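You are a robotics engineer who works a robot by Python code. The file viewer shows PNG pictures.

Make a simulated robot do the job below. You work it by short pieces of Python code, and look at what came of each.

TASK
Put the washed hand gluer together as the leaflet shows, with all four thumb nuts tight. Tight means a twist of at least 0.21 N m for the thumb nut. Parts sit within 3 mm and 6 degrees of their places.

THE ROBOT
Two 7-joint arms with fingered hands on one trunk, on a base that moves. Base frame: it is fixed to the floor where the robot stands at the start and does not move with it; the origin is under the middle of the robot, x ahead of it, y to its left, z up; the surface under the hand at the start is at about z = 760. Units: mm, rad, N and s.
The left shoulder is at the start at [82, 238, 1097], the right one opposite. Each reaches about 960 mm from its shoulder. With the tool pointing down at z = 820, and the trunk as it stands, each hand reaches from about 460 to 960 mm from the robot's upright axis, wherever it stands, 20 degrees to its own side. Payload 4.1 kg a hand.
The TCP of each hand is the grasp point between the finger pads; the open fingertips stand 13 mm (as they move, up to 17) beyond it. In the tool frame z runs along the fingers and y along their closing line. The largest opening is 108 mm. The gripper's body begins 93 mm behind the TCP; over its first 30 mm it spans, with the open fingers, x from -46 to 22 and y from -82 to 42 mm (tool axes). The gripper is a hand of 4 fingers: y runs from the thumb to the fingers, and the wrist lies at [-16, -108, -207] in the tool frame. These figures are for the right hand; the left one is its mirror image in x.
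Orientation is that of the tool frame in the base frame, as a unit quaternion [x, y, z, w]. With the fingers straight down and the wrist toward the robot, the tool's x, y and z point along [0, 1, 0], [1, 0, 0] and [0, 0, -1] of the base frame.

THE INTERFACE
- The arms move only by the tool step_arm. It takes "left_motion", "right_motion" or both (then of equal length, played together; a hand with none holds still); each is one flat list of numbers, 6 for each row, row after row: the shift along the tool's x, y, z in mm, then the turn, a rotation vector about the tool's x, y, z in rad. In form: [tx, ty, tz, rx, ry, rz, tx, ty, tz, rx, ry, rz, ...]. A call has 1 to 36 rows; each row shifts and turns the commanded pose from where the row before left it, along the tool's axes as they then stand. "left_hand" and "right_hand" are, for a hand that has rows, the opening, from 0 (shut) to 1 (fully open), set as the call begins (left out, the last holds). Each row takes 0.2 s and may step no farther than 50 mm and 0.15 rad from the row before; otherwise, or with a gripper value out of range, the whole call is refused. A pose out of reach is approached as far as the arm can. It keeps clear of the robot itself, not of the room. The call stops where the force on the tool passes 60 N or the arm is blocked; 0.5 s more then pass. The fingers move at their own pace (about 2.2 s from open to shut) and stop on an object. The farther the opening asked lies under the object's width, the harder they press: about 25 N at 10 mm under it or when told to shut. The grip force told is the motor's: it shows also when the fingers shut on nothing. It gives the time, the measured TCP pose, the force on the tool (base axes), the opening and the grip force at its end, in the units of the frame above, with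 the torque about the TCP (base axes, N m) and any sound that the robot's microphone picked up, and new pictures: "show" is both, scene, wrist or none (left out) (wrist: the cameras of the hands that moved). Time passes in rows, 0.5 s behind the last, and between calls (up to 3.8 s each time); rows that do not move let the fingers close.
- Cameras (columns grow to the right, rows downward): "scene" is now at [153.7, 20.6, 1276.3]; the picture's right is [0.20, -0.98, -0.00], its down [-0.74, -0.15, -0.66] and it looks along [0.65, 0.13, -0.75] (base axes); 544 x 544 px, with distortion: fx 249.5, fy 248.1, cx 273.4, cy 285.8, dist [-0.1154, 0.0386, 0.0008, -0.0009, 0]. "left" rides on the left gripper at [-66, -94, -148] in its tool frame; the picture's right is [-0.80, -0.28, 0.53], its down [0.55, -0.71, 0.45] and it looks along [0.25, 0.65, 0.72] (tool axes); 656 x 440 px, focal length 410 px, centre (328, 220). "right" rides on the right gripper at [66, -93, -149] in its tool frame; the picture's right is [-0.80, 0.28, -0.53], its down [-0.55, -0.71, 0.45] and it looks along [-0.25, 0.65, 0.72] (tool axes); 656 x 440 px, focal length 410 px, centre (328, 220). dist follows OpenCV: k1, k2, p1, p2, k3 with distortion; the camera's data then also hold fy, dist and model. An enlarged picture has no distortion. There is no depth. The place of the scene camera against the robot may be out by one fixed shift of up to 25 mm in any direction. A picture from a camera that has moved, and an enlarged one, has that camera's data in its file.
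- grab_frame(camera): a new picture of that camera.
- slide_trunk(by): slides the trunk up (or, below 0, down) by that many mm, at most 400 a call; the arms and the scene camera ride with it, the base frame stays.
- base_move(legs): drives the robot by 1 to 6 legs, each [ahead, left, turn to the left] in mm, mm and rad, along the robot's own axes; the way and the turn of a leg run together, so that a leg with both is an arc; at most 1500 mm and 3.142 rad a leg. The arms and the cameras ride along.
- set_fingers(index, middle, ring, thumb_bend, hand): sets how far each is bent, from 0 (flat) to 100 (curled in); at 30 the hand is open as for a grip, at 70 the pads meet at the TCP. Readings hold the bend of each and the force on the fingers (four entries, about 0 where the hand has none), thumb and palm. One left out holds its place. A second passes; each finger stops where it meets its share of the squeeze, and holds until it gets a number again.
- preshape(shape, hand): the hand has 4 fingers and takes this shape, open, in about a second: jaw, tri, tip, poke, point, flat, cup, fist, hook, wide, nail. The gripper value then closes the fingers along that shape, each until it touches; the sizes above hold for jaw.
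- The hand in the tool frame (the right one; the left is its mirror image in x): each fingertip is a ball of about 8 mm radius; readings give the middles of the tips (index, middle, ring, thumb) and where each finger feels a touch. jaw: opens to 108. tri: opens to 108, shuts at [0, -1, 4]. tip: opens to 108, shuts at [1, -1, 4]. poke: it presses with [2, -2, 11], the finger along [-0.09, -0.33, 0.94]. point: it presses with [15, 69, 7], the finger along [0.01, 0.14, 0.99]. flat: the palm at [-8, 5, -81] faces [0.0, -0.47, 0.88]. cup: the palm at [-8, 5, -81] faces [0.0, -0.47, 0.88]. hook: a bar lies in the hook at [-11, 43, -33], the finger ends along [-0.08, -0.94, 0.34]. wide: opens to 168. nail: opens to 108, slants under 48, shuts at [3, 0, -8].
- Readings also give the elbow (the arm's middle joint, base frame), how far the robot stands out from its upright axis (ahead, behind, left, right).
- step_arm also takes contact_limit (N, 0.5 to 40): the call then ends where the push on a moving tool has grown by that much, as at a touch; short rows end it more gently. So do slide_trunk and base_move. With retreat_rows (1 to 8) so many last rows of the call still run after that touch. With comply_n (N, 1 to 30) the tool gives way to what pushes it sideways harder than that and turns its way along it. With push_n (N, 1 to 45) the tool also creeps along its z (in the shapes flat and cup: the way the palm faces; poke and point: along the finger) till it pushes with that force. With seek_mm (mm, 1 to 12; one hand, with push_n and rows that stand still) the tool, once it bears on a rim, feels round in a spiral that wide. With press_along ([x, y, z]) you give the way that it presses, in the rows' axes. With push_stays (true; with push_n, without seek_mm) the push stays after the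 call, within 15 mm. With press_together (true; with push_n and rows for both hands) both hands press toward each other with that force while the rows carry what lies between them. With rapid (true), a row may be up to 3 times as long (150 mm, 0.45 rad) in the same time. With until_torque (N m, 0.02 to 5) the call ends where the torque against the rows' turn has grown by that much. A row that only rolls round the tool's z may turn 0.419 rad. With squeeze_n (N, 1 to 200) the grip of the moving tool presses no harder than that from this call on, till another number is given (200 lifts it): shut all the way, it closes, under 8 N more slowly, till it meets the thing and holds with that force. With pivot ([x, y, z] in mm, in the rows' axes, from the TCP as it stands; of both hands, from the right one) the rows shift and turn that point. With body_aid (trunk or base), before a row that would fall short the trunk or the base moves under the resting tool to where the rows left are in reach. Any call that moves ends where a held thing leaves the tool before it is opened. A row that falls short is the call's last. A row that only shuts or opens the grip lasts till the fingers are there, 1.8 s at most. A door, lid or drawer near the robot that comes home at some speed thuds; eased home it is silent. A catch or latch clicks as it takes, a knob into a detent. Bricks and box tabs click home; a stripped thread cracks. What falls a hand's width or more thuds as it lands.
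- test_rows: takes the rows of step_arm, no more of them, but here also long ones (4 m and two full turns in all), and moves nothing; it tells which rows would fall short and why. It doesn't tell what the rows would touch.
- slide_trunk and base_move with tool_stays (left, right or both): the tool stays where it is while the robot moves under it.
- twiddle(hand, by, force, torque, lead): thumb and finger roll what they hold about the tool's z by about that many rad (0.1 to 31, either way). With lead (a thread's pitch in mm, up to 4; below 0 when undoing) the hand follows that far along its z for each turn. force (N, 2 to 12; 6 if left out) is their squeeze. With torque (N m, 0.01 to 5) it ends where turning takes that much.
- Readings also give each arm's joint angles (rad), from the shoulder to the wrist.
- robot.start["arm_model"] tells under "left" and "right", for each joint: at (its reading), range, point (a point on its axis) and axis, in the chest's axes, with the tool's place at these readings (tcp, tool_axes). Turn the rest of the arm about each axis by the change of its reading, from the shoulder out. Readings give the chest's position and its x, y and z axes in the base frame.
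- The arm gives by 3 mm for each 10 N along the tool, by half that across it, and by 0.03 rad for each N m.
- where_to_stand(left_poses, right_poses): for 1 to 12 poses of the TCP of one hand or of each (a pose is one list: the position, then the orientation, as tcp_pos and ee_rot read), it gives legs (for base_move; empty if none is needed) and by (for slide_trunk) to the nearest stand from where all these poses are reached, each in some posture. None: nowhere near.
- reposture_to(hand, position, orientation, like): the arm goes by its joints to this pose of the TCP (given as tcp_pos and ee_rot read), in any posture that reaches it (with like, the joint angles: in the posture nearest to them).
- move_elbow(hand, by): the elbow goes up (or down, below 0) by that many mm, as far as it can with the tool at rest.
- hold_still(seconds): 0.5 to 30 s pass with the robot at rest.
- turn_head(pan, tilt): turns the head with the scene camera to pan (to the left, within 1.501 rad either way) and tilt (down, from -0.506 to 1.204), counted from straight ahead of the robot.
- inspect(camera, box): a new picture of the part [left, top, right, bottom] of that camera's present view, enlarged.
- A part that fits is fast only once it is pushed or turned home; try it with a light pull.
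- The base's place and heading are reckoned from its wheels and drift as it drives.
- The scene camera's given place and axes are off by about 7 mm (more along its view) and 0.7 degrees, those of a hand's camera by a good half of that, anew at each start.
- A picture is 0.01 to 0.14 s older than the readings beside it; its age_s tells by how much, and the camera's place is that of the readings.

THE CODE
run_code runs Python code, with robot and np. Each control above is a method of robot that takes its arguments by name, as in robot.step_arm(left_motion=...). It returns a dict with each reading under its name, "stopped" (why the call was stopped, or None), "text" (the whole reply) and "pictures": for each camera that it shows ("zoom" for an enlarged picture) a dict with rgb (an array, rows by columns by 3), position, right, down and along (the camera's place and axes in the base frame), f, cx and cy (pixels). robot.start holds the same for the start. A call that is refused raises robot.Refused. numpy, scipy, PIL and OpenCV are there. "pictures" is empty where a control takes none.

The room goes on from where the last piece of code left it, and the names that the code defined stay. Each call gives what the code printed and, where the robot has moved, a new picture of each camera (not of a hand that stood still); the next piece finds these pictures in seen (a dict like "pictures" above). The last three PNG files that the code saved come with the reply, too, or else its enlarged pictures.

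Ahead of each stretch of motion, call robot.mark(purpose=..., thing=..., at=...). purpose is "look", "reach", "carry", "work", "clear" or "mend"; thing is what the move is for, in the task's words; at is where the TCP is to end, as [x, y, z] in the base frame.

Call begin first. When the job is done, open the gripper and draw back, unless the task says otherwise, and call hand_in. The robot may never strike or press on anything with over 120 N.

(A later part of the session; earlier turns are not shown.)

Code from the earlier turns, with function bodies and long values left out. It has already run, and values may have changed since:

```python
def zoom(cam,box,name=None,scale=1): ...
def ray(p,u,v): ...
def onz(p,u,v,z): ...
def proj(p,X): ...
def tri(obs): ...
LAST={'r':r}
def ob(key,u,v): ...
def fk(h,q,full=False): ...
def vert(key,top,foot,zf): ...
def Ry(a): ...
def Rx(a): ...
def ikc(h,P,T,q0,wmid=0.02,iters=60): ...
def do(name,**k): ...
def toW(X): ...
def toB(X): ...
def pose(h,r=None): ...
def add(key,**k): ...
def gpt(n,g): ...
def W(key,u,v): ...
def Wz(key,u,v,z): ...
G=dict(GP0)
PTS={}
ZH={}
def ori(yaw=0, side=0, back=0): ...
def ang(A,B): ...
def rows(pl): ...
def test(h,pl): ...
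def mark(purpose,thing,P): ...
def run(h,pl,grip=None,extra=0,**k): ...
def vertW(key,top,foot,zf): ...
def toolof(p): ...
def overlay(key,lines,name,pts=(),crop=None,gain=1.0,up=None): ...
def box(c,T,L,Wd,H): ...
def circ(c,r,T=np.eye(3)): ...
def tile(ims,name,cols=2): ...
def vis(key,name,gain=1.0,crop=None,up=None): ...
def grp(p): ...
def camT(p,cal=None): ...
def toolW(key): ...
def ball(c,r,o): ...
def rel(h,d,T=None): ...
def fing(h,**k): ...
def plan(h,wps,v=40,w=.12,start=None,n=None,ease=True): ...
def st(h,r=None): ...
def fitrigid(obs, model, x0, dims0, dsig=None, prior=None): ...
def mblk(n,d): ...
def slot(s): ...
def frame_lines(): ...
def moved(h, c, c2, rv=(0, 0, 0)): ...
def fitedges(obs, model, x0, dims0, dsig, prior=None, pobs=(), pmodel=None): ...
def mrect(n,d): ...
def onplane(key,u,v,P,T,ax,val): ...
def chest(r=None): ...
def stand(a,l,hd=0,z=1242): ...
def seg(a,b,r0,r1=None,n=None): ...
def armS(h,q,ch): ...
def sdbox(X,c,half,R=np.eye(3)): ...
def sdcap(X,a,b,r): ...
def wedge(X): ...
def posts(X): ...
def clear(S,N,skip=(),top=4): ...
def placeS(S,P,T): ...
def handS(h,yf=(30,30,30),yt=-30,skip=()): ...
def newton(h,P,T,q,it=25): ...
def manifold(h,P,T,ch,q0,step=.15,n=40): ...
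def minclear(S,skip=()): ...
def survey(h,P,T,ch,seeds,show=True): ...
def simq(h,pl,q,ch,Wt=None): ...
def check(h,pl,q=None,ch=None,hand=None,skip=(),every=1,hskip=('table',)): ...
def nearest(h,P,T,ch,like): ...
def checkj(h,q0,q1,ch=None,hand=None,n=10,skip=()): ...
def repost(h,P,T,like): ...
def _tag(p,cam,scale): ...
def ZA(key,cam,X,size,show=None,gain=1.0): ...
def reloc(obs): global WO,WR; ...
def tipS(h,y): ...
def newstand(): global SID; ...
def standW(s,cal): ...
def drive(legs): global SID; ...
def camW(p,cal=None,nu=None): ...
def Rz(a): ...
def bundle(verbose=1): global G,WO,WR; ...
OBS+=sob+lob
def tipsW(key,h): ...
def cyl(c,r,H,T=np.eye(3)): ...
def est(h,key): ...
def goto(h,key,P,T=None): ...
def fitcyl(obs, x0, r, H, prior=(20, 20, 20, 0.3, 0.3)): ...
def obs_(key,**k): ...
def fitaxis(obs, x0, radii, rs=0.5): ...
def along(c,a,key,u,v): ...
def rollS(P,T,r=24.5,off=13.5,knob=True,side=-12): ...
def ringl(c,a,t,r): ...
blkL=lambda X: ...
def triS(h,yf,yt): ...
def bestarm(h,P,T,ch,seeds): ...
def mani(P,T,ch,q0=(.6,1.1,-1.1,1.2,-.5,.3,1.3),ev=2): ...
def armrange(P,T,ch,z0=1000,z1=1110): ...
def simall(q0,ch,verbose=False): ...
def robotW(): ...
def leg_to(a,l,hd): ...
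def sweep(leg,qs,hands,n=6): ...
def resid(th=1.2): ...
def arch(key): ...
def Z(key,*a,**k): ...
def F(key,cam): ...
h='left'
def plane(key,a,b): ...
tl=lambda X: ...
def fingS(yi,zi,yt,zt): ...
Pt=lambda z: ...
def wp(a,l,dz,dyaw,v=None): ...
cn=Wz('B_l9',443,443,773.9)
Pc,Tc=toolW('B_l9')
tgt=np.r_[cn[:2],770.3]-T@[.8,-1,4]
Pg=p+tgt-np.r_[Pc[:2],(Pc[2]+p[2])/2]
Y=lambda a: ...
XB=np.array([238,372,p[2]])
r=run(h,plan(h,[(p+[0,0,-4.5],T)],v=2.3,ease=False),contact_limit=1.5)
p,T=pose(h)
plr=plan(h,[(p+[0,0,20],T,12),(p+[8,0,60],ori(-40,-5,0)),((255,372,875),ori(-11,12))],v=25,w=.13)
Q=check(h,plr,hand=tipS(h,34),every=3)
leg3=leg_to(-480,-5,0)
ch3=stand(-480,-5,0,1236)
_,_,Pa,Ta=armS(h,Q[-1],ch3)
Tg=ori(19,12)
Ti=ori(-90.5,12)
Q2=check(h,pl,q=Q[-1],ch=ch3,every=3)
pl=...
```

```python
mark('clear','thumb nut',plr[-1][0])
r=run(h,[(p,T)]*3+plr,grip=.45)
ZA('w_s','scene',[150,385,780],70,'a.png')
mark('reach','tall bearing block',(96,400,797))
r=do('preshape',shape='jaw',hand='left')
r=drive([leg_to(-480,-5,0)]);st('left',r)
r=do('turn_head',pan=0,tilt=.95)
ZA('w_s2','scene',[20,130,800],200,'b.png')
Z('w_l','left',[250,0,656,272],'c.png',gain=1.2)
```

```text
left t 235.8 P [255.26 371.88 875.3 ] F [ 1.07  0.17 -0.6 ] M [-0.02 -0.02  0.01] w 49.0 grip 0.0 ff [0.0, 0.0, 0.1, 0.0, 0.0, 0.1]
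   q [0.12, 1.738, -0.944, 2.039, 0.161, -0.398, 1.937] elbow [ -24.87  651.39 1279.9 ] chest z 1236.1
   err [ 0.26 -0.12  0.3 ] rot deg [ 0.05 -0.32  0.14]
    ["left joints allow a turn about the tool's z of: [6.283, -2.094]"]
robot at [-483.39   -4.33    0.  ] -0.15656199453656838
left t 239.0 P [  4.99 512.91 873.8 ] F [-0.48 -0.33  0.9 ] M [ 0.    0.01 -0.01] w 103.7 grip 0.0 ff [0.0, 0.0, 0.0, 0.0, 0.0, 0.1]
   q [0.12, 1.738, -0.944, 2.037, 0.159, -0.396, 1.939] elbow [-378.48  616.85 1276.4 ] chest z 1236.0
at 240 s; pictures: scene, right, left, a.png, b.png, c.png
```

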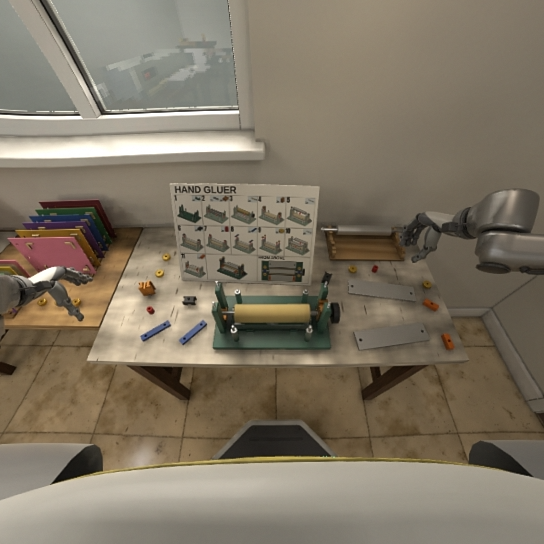

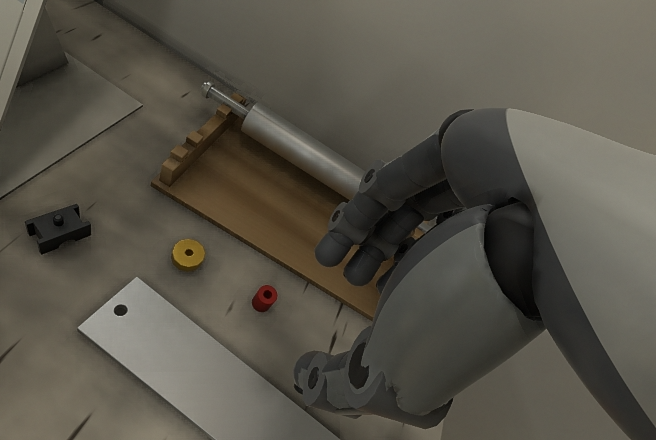

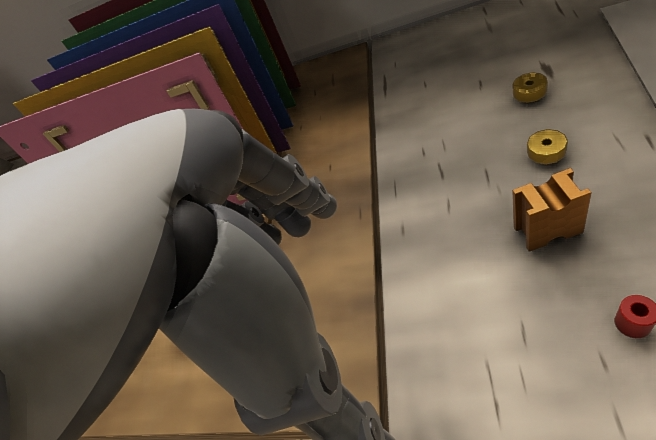

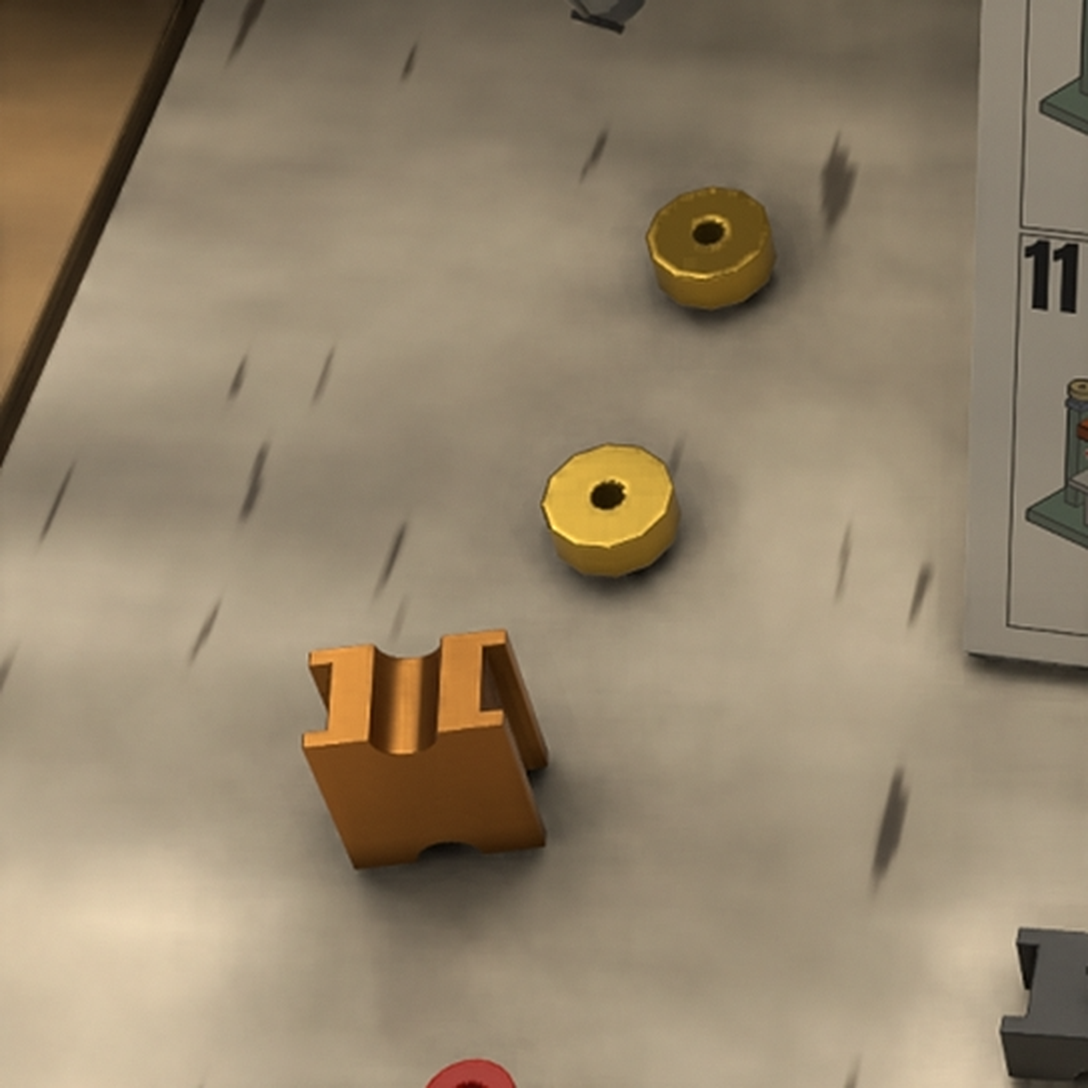

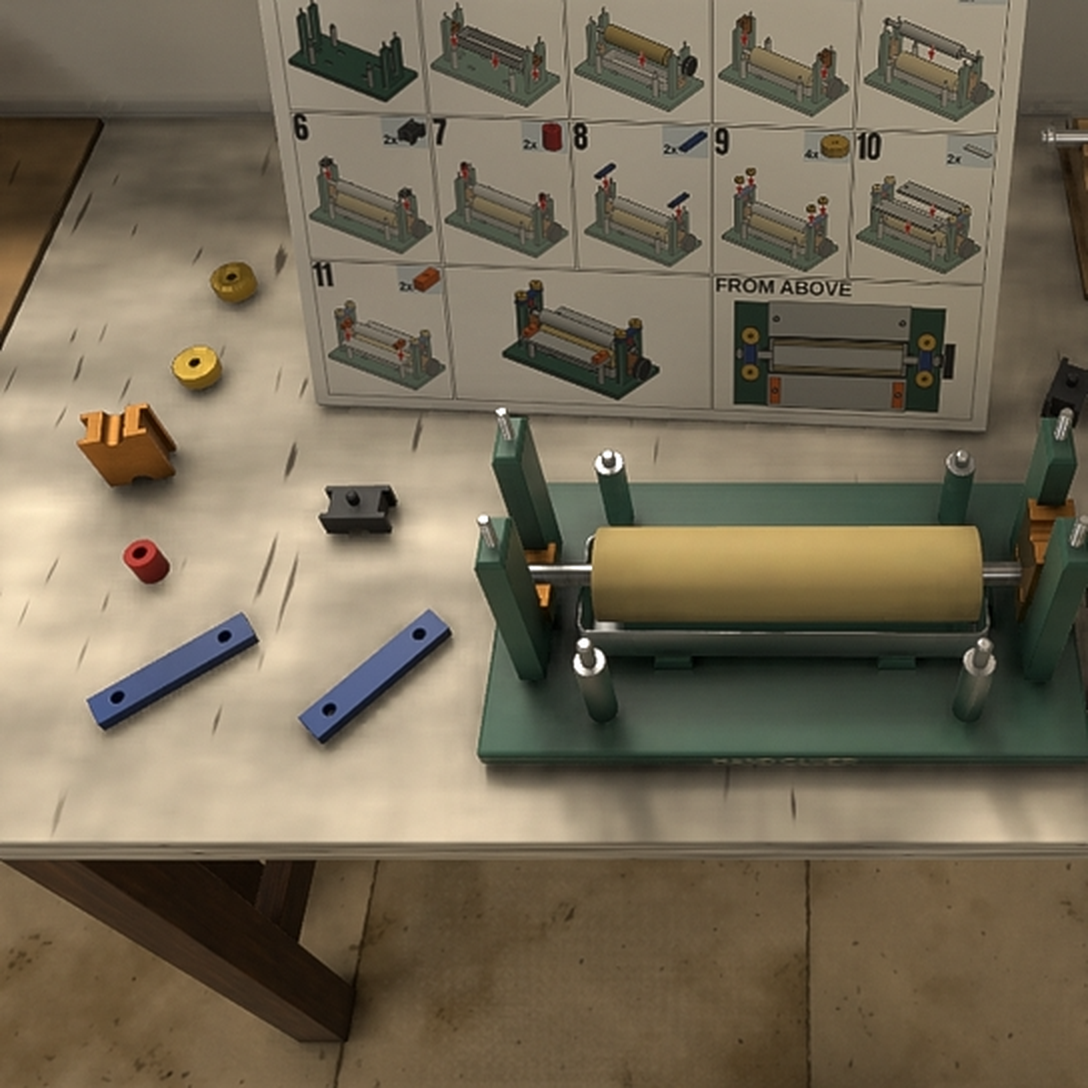

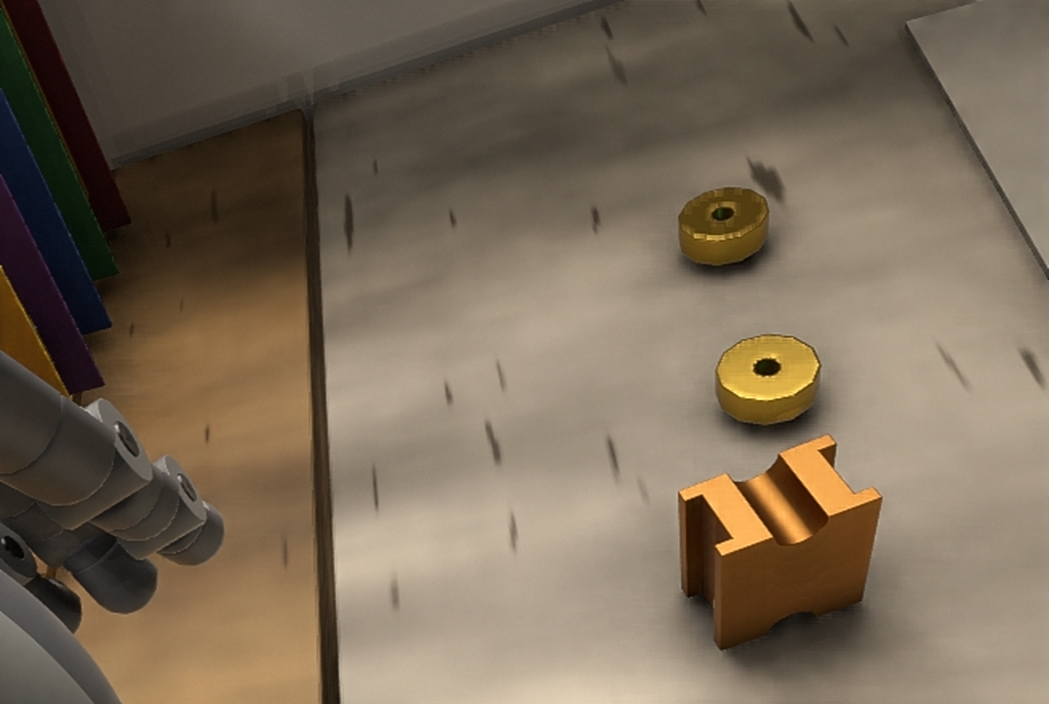

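```python
add('w_s',nutBn=(708,233),nutAn=(608,494),leafBL=(966,652),tnBLt=(309,653),tnBRt=(506,630),tnFLt=(302,747),tnFRt=(503,725),tnFLb=(355,869),tnFRb=(546,846))
add('w_s2',stud_LB=(501,413),stud_LF=(484,521),stud_RB=(1067,415),pin_LB=(608,456),pin_RB=(962,456),pin_LF=(584,645),pin_RF=(984,646),nutBn=(232,277),nutAn=(195,362),red1=(140,552),blackL=(352,494),b1a=(117,697),b1b=(224,636),b2a=(329,709),b2b=(419,634),leafBL=(316,404))
add('w_l',nutBn=(722,213),nutAn=(767,367),standBL=(906,23),tnBLt=(678,492),tnBRt=(829,435),tnFLt=(722,555),tnFRt=(882,497),tnFLb=(722,649),tnFRb=(863,599))
for n in('tnFLb','tnFRb'):ZH[n]=0
PTS.pop('nutAn',None);bundle(1)
o=[(k,n[2:],u,v) for k,n,u,v in OBS if n.startswith('tn')]
xt=fitrigid(o,mblk,[96,400,760,0,0,.3],[22.3,37.4,44.6],[.2,.2,.3],[20,20,.5,.003,.003,1]);print(pose(h)[0],toolW('w_l')[0],PTS['nutAn'],PTS['nutBn'],robotW())
```

```text
d5 [ 0.59 -1.43  3.46] +- [0.74 0.89 1.17]
{'gx': -12.7, 'gy': 7.7, 'gyaw': -0.0095, 'zb': 776.0, 'sz': 918.6} rms 0.28
  off ('w_s2', 'leafBL', 316, 404) [1.43 0.55]
pos [ 96.13 399.15 760.1 ] rot deg [-0.09  0.03 12.9 ] dims [22.13 37.52 44.42] 
  sd [0.2  0.12 0.28] [0.14 0.15 0.28] res [0.24 0.18 0.34 0.14 0.07 0.09 0.23 0.2  0.16 0.12 0.35 0.29]
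[  3.81 513.71 873.5 ] [  4.37 513.17 874.12] [166.42 381.83 773.61] [239.42 376.5  773.62] (array([-482.85,   -5.63]), np.float64(0.0007264590787447795))
at 240 s; pictures: none, as the robot has not moved
```

```python
h='left';Tg=ori(12.9,12);Pg=np.r_[xt[:2],792.5]-Tg@[0,2,4];Pg2=goto(h,'w_l',Pg)[0]
mark('reach','tall bearing block',Pg)
pl=plan(h,[(Pg2+[-8,10,48],Tg),(Pg2+[0,0,22],Tg,15),(Pg2,Tg,10)],v=35)
r=run(h,pl,grip=.4,squeeze_n=25)
Z('w_l2','left',[200,200,460,374],'a.png');print(tipsW('w_l2',h))
```

```text
left t 243.1 P [ 93.28 400.68 797.2 ] F [ 0.5  -0.11  0.  ] M [-0.02 -0.04  0.01] w 44.0 grip 0.2 ff [0.1, 0.1, 0.1, 0.1, 0.0, 0.0]
   q [0.419, 1.302, -1.098, 1.892, 0.291, -0.635, 1.616] elbow [-295.76  589.33 1143.4 ] chest z 1244.8
   err [-0.43  0.9   1.1 ] rot deg [ 0.15 -0.27 -0.15]
    ["left joints allow a turn about the tool's z of: [6.283, -2.094]"]
[array([124.6 , 396.6 , 795.42]), array([120.81, 414.16, 791.89]), array([117.8 , 430.9 , 792.45]), array([ 65.46, 392.8 , 794.96])]
at 243 s; pictures: scene, left, a.png
```

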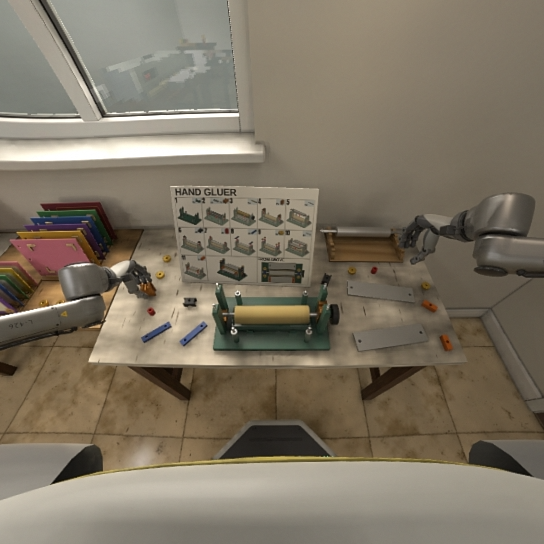

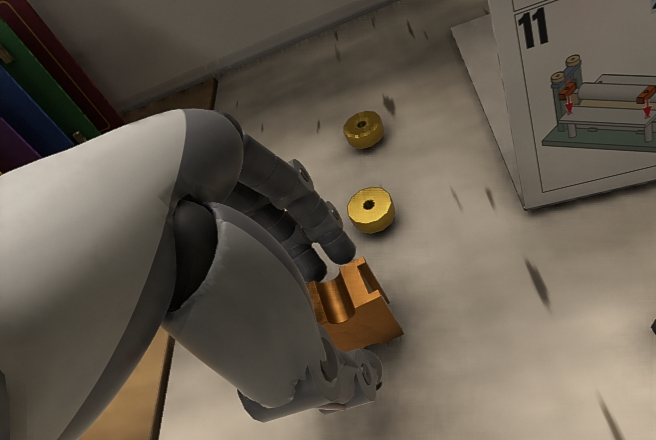

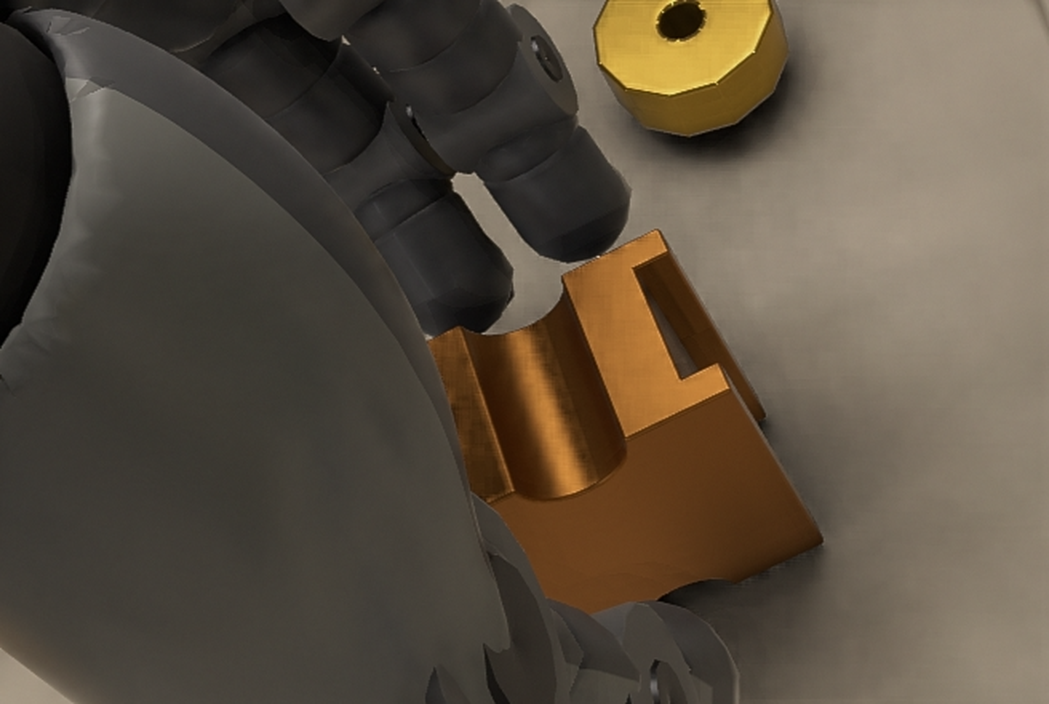

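```python
r=fing(h,index=72,middle=72,thumb_bend=72)
ff=r['left_finger forces']
if min(ff[0],ff[1],ff[4])>1.5:
    p,T=pose(h);sL=slot('L');cb=np.r_[xt[:2],760]+Tg[:,1]*1
    Pi,Ti=moved(h,cb,np.r_[sL,907],(0,0,-12.9-90.5));print(Pi)
    mark('carry','tall bearing block',Pi)
    pl=plan(h,[(p+[0,0,40],T,25),((60,340,915),ori(-20,12)),((5,260,948),ori(-70,12)),(Pi+[0,55,6],Ti),(Pi,Ti,15)],v=40,w=.14)
    r=run(h,pl)
    ZA('j_l','left',np.r_[sL,915],170,'a.png',gain=1.2)
    ZA('j_s','scene',np.r_[sL,915],55,'b.png')
```

```text
left t 244.3 P [ 93.11 399.33 799.  ] F [-0.91  0.41  3.1 ] M [-0.04 -0.    0.01] w 20.2 grip 17.0 ff [7.4, 8.8, 0.1, 0.0, 17.7, 0.0]
   q [0.419, 1.304, -1.098, 1.895, 0.293, -0.635, 1.616] elbow [-294.98  585.47 1144.7 ] chest z 1244.9
   left_touch [[-11.3, 15.5, 6.3], [10.1, 14.7, 5.8], None, [-0.5, -7.9, 4.8]]
   bend [58.0, 60.0, 54.0, 70.0] tips [[-10.8, 19.5, 6.8], [10.4, 20.2, 5.9], [27.3, 30.2, -0.1], [0.2, -12.6, 5.0]]
[-10.59 146.6  946.  ]
left t 249.1 P [ -7.34 146.15 945.6 ] F [-0.35 -0.28 -2.  ] M [ 0.03 -0.01  0.01] w 20.2 grip 16.3 ff [7.6, 9.1, 0.1, 0.0, 16.6, 0.0]
   q [1.21, 1.183, -1.395, 2.145, 1.957, -0.806, -0.555] elbow [-135.79  523.73 1265.4 ] chest z 1251.9
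   left_touch [[-11.5, 15.6, 7.4], [9.8, 15.3, 5.4], None, [-0.5, -6.6, 5.2]]
   err [ 3.24 -0.45 -0.4 ] rot deg [-0.24  0.39  0.13]
    ["left joints allow a turn about the tool's z of: [2.967, -2.793]"]
at 249 s; pictures: scene, left, a.png, b.png
```

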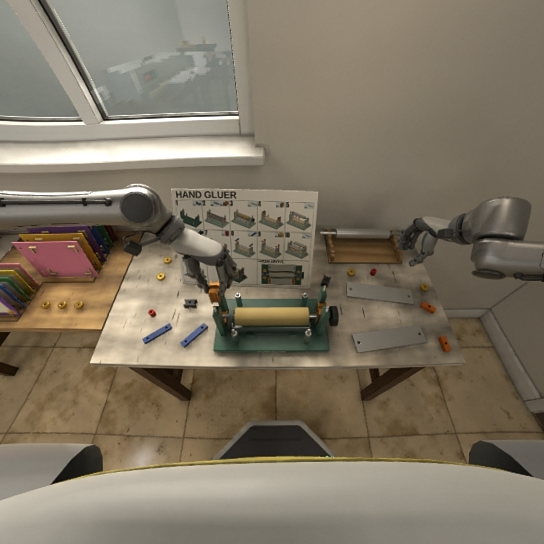

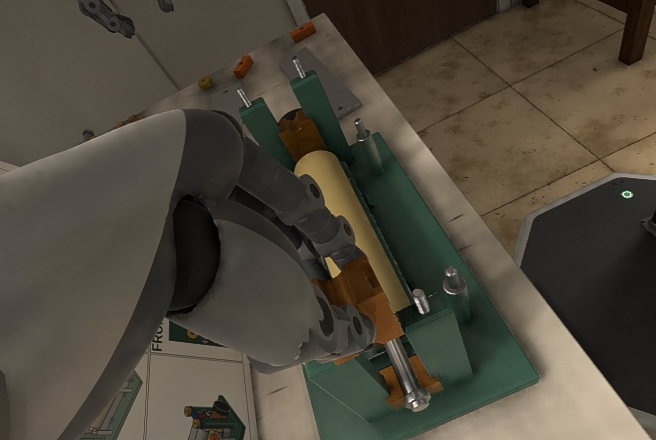

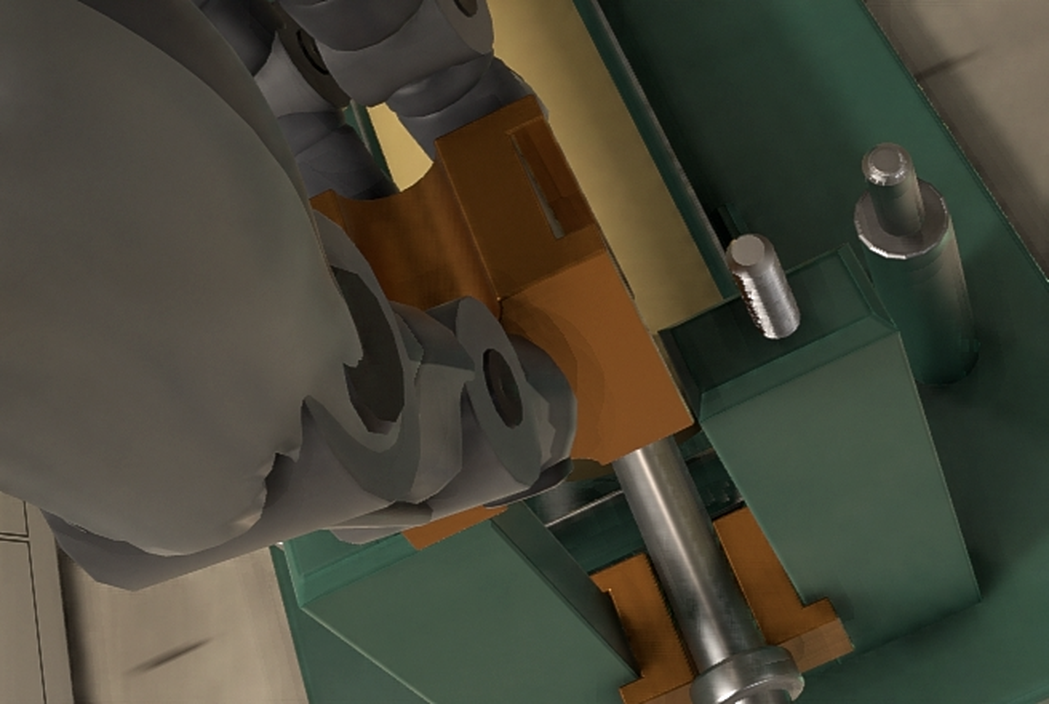

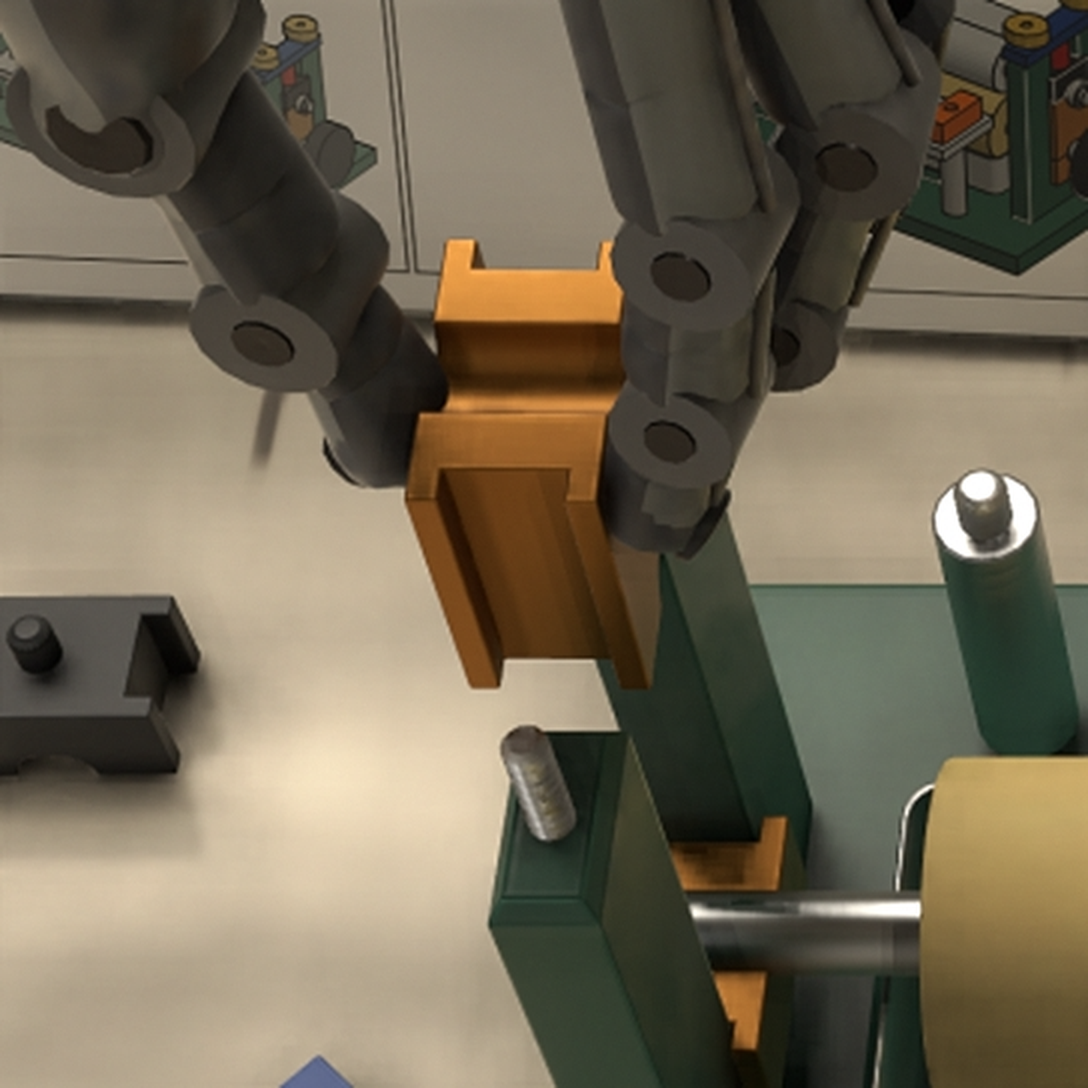

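```python
add('j_l',stud_LF=(748,249),pin_LF=(886,163),pcham_LFo=(899,332),picham_LFo=(699,420),pcham_LBo=(301,606),pfoot_LFo=(980,600))
add('j_s',stud_LF=(523,741),pin_LB=(981,487),pcham_LFo=(490,925),pcham_LFi=(598,926),blackL=(31,631))
bundle(1)
o=obs_('j_s',BLt=(446,239),FLt=(405,499),FRt=(592,501),FLb=(470,687),FRb=(652,688))+obs_('j_l',FRt=(533,95),FLt=(607,251),FLb=(694,425),BLb=(417,550))
x=fitrigid(o,mblk,[-11,143,905,0,0,0],[37.4,22.2,44.5],[.2,.2,.3]);print(slot('L'),np.degrees(G['gyaw']))
```

```text
d5 [ 0.67 -1.55  3.44] +- [0.57 0.73 1.11]
{'gx': -12.7, 'gy': 7.8, 'gyaw': -0.0095, 'zb': 775.9, 'sz': 918.5} rms 0.28
  off ('w_s2', 'leafBL', 316, 404) [1.43 0.54]
pos [ -7.06 142.98 905.87] rot deg [ 1.64 -1.61  0.14] dims [37.46 22.27 44.6 ] 
  sd [0.18 0.19 0.28] [0.29 0.3  0.35] res [0.06 0.14 0.19 0.15 0.33 0.03 0.09 0.21 0.08]
[-11.39 142.79] -0.5456909619112699
at 249 s; pictures: none, as the robot has not moved
```

```python
sL=slot('L')
P1,T1=moved(h,x[:3],np.r_[sL,902],(-1.64,1.61,-.69))
mark('carry','tall bearing block',P1+[0,0,-87.4])
pl=plan(h,[(P1,T1)],v=3,w=.03,ease=False)
pl+=[(P1+[0,0,-d],T1) for d in (2,4.5,7,10,14)+tuple(np.arange(19,86,5))+(87,89.5)]
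r=run(h,pl,contact_limit=3.5)
ZA('k_l','left',np.r_[sL,835],170,'a.png',gain=1.3)
ZA('k_s','scene',np.r_[sL,850],55,'b.png')
```

```text
STOPPED: stopped in row 23 (left hand): the force on the tool changed by as much as was asked; the commanded pose now lies on the row's line, as far along as the tool got
left t 254.5 P [-10.94 146.37 854.6 ] F [ 0.8   0.08 -1.4 ] M [-0.02 -0.    0.01] w 20.2 grip 16.1 ff [7.5, 8.9, 0.0, 0.0, 16.8, 0.0]
   q [1.072, 1.084, -1.44, 2.018, 1.906, -0.75, -0.679] elbow [-130.6   507.16 1201.9 ] chest z 1250.9
   left_touch [[-11.0, 15.4, 6.8], [10.0, 15.3, 6.2], None, [0.3, -7.6, 4.5]]
   err [-0.52 -0.6   2.48] rot deg [ 0.34 -0.28  0.15]
    ["left joints allow a turn about the tool's z of: [2.967, -2.967]", "stopped in row 23 (left hand): the force on the tool changed by as much as was asked; the commanded pose now lies on the row's line, as far along as the tool got"]
at 254 s; pictures: scene, left, a.png, b.png
```

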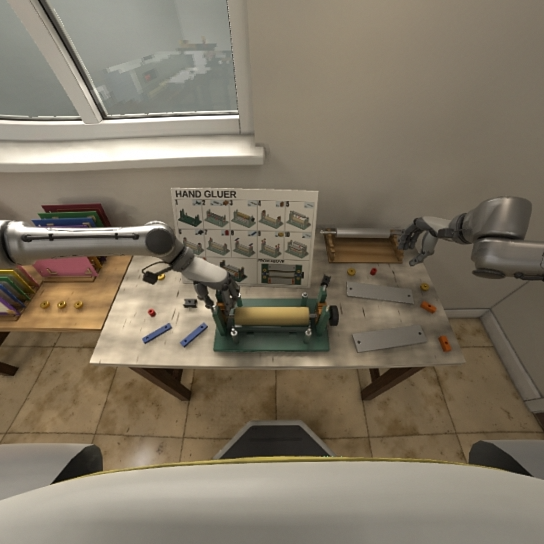

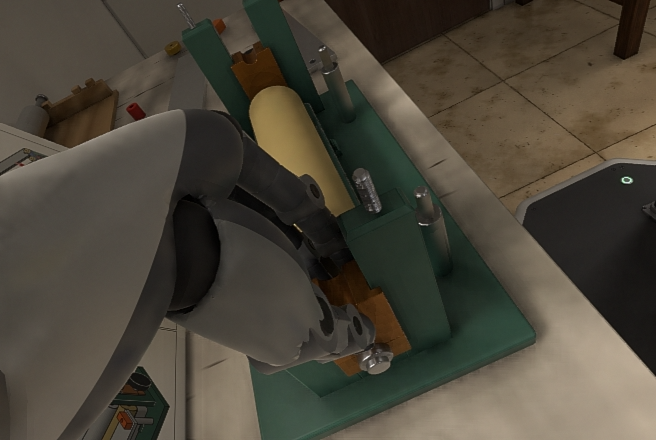

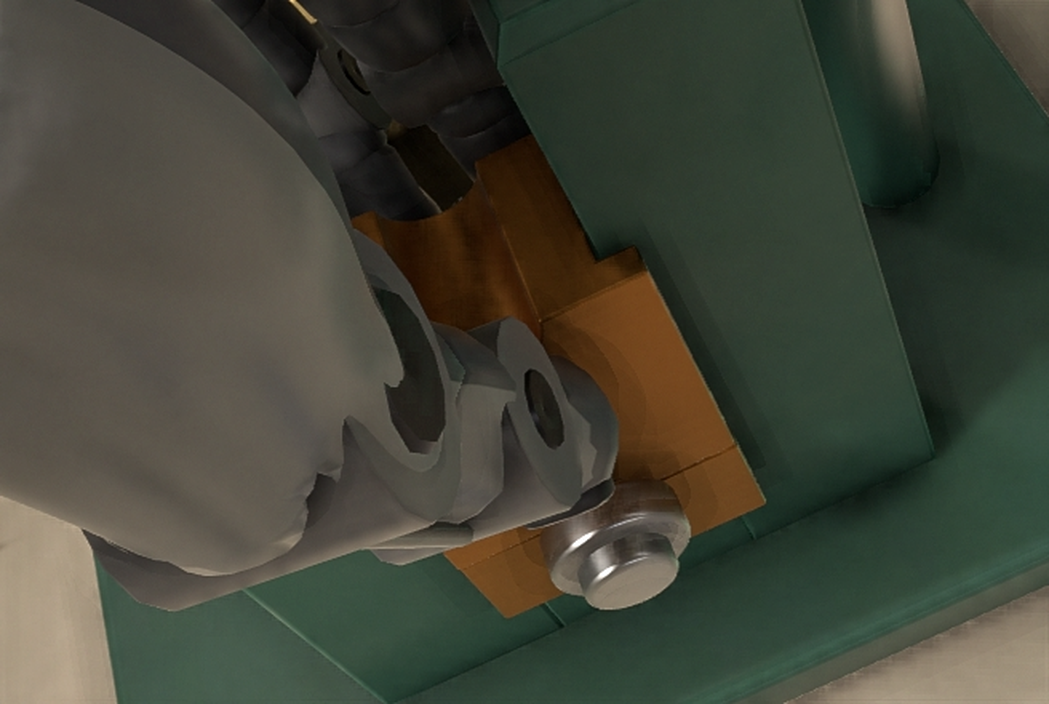

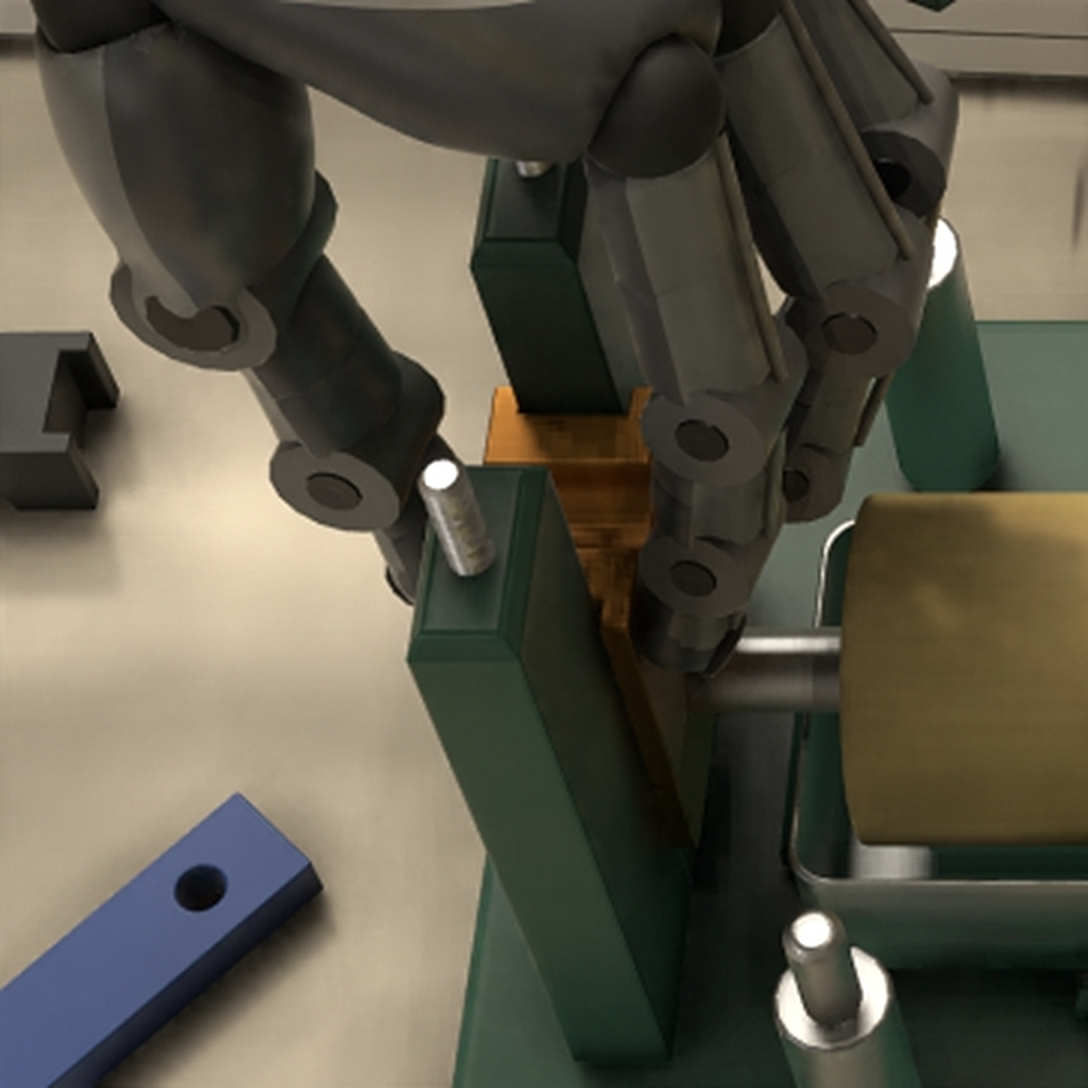

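```python
Z('sv_r','right',[180,60,400,208],'a.png',gain=1.3)
ZA('sv_s','scene',[330,-330,800],100,'b.png',gain=1.1)
Z('sv_r2','right',[10,180,330,395],'c.png',gain=1.2)
```

```text
at 254 s; pictures: a.png, b.png, c.png
```

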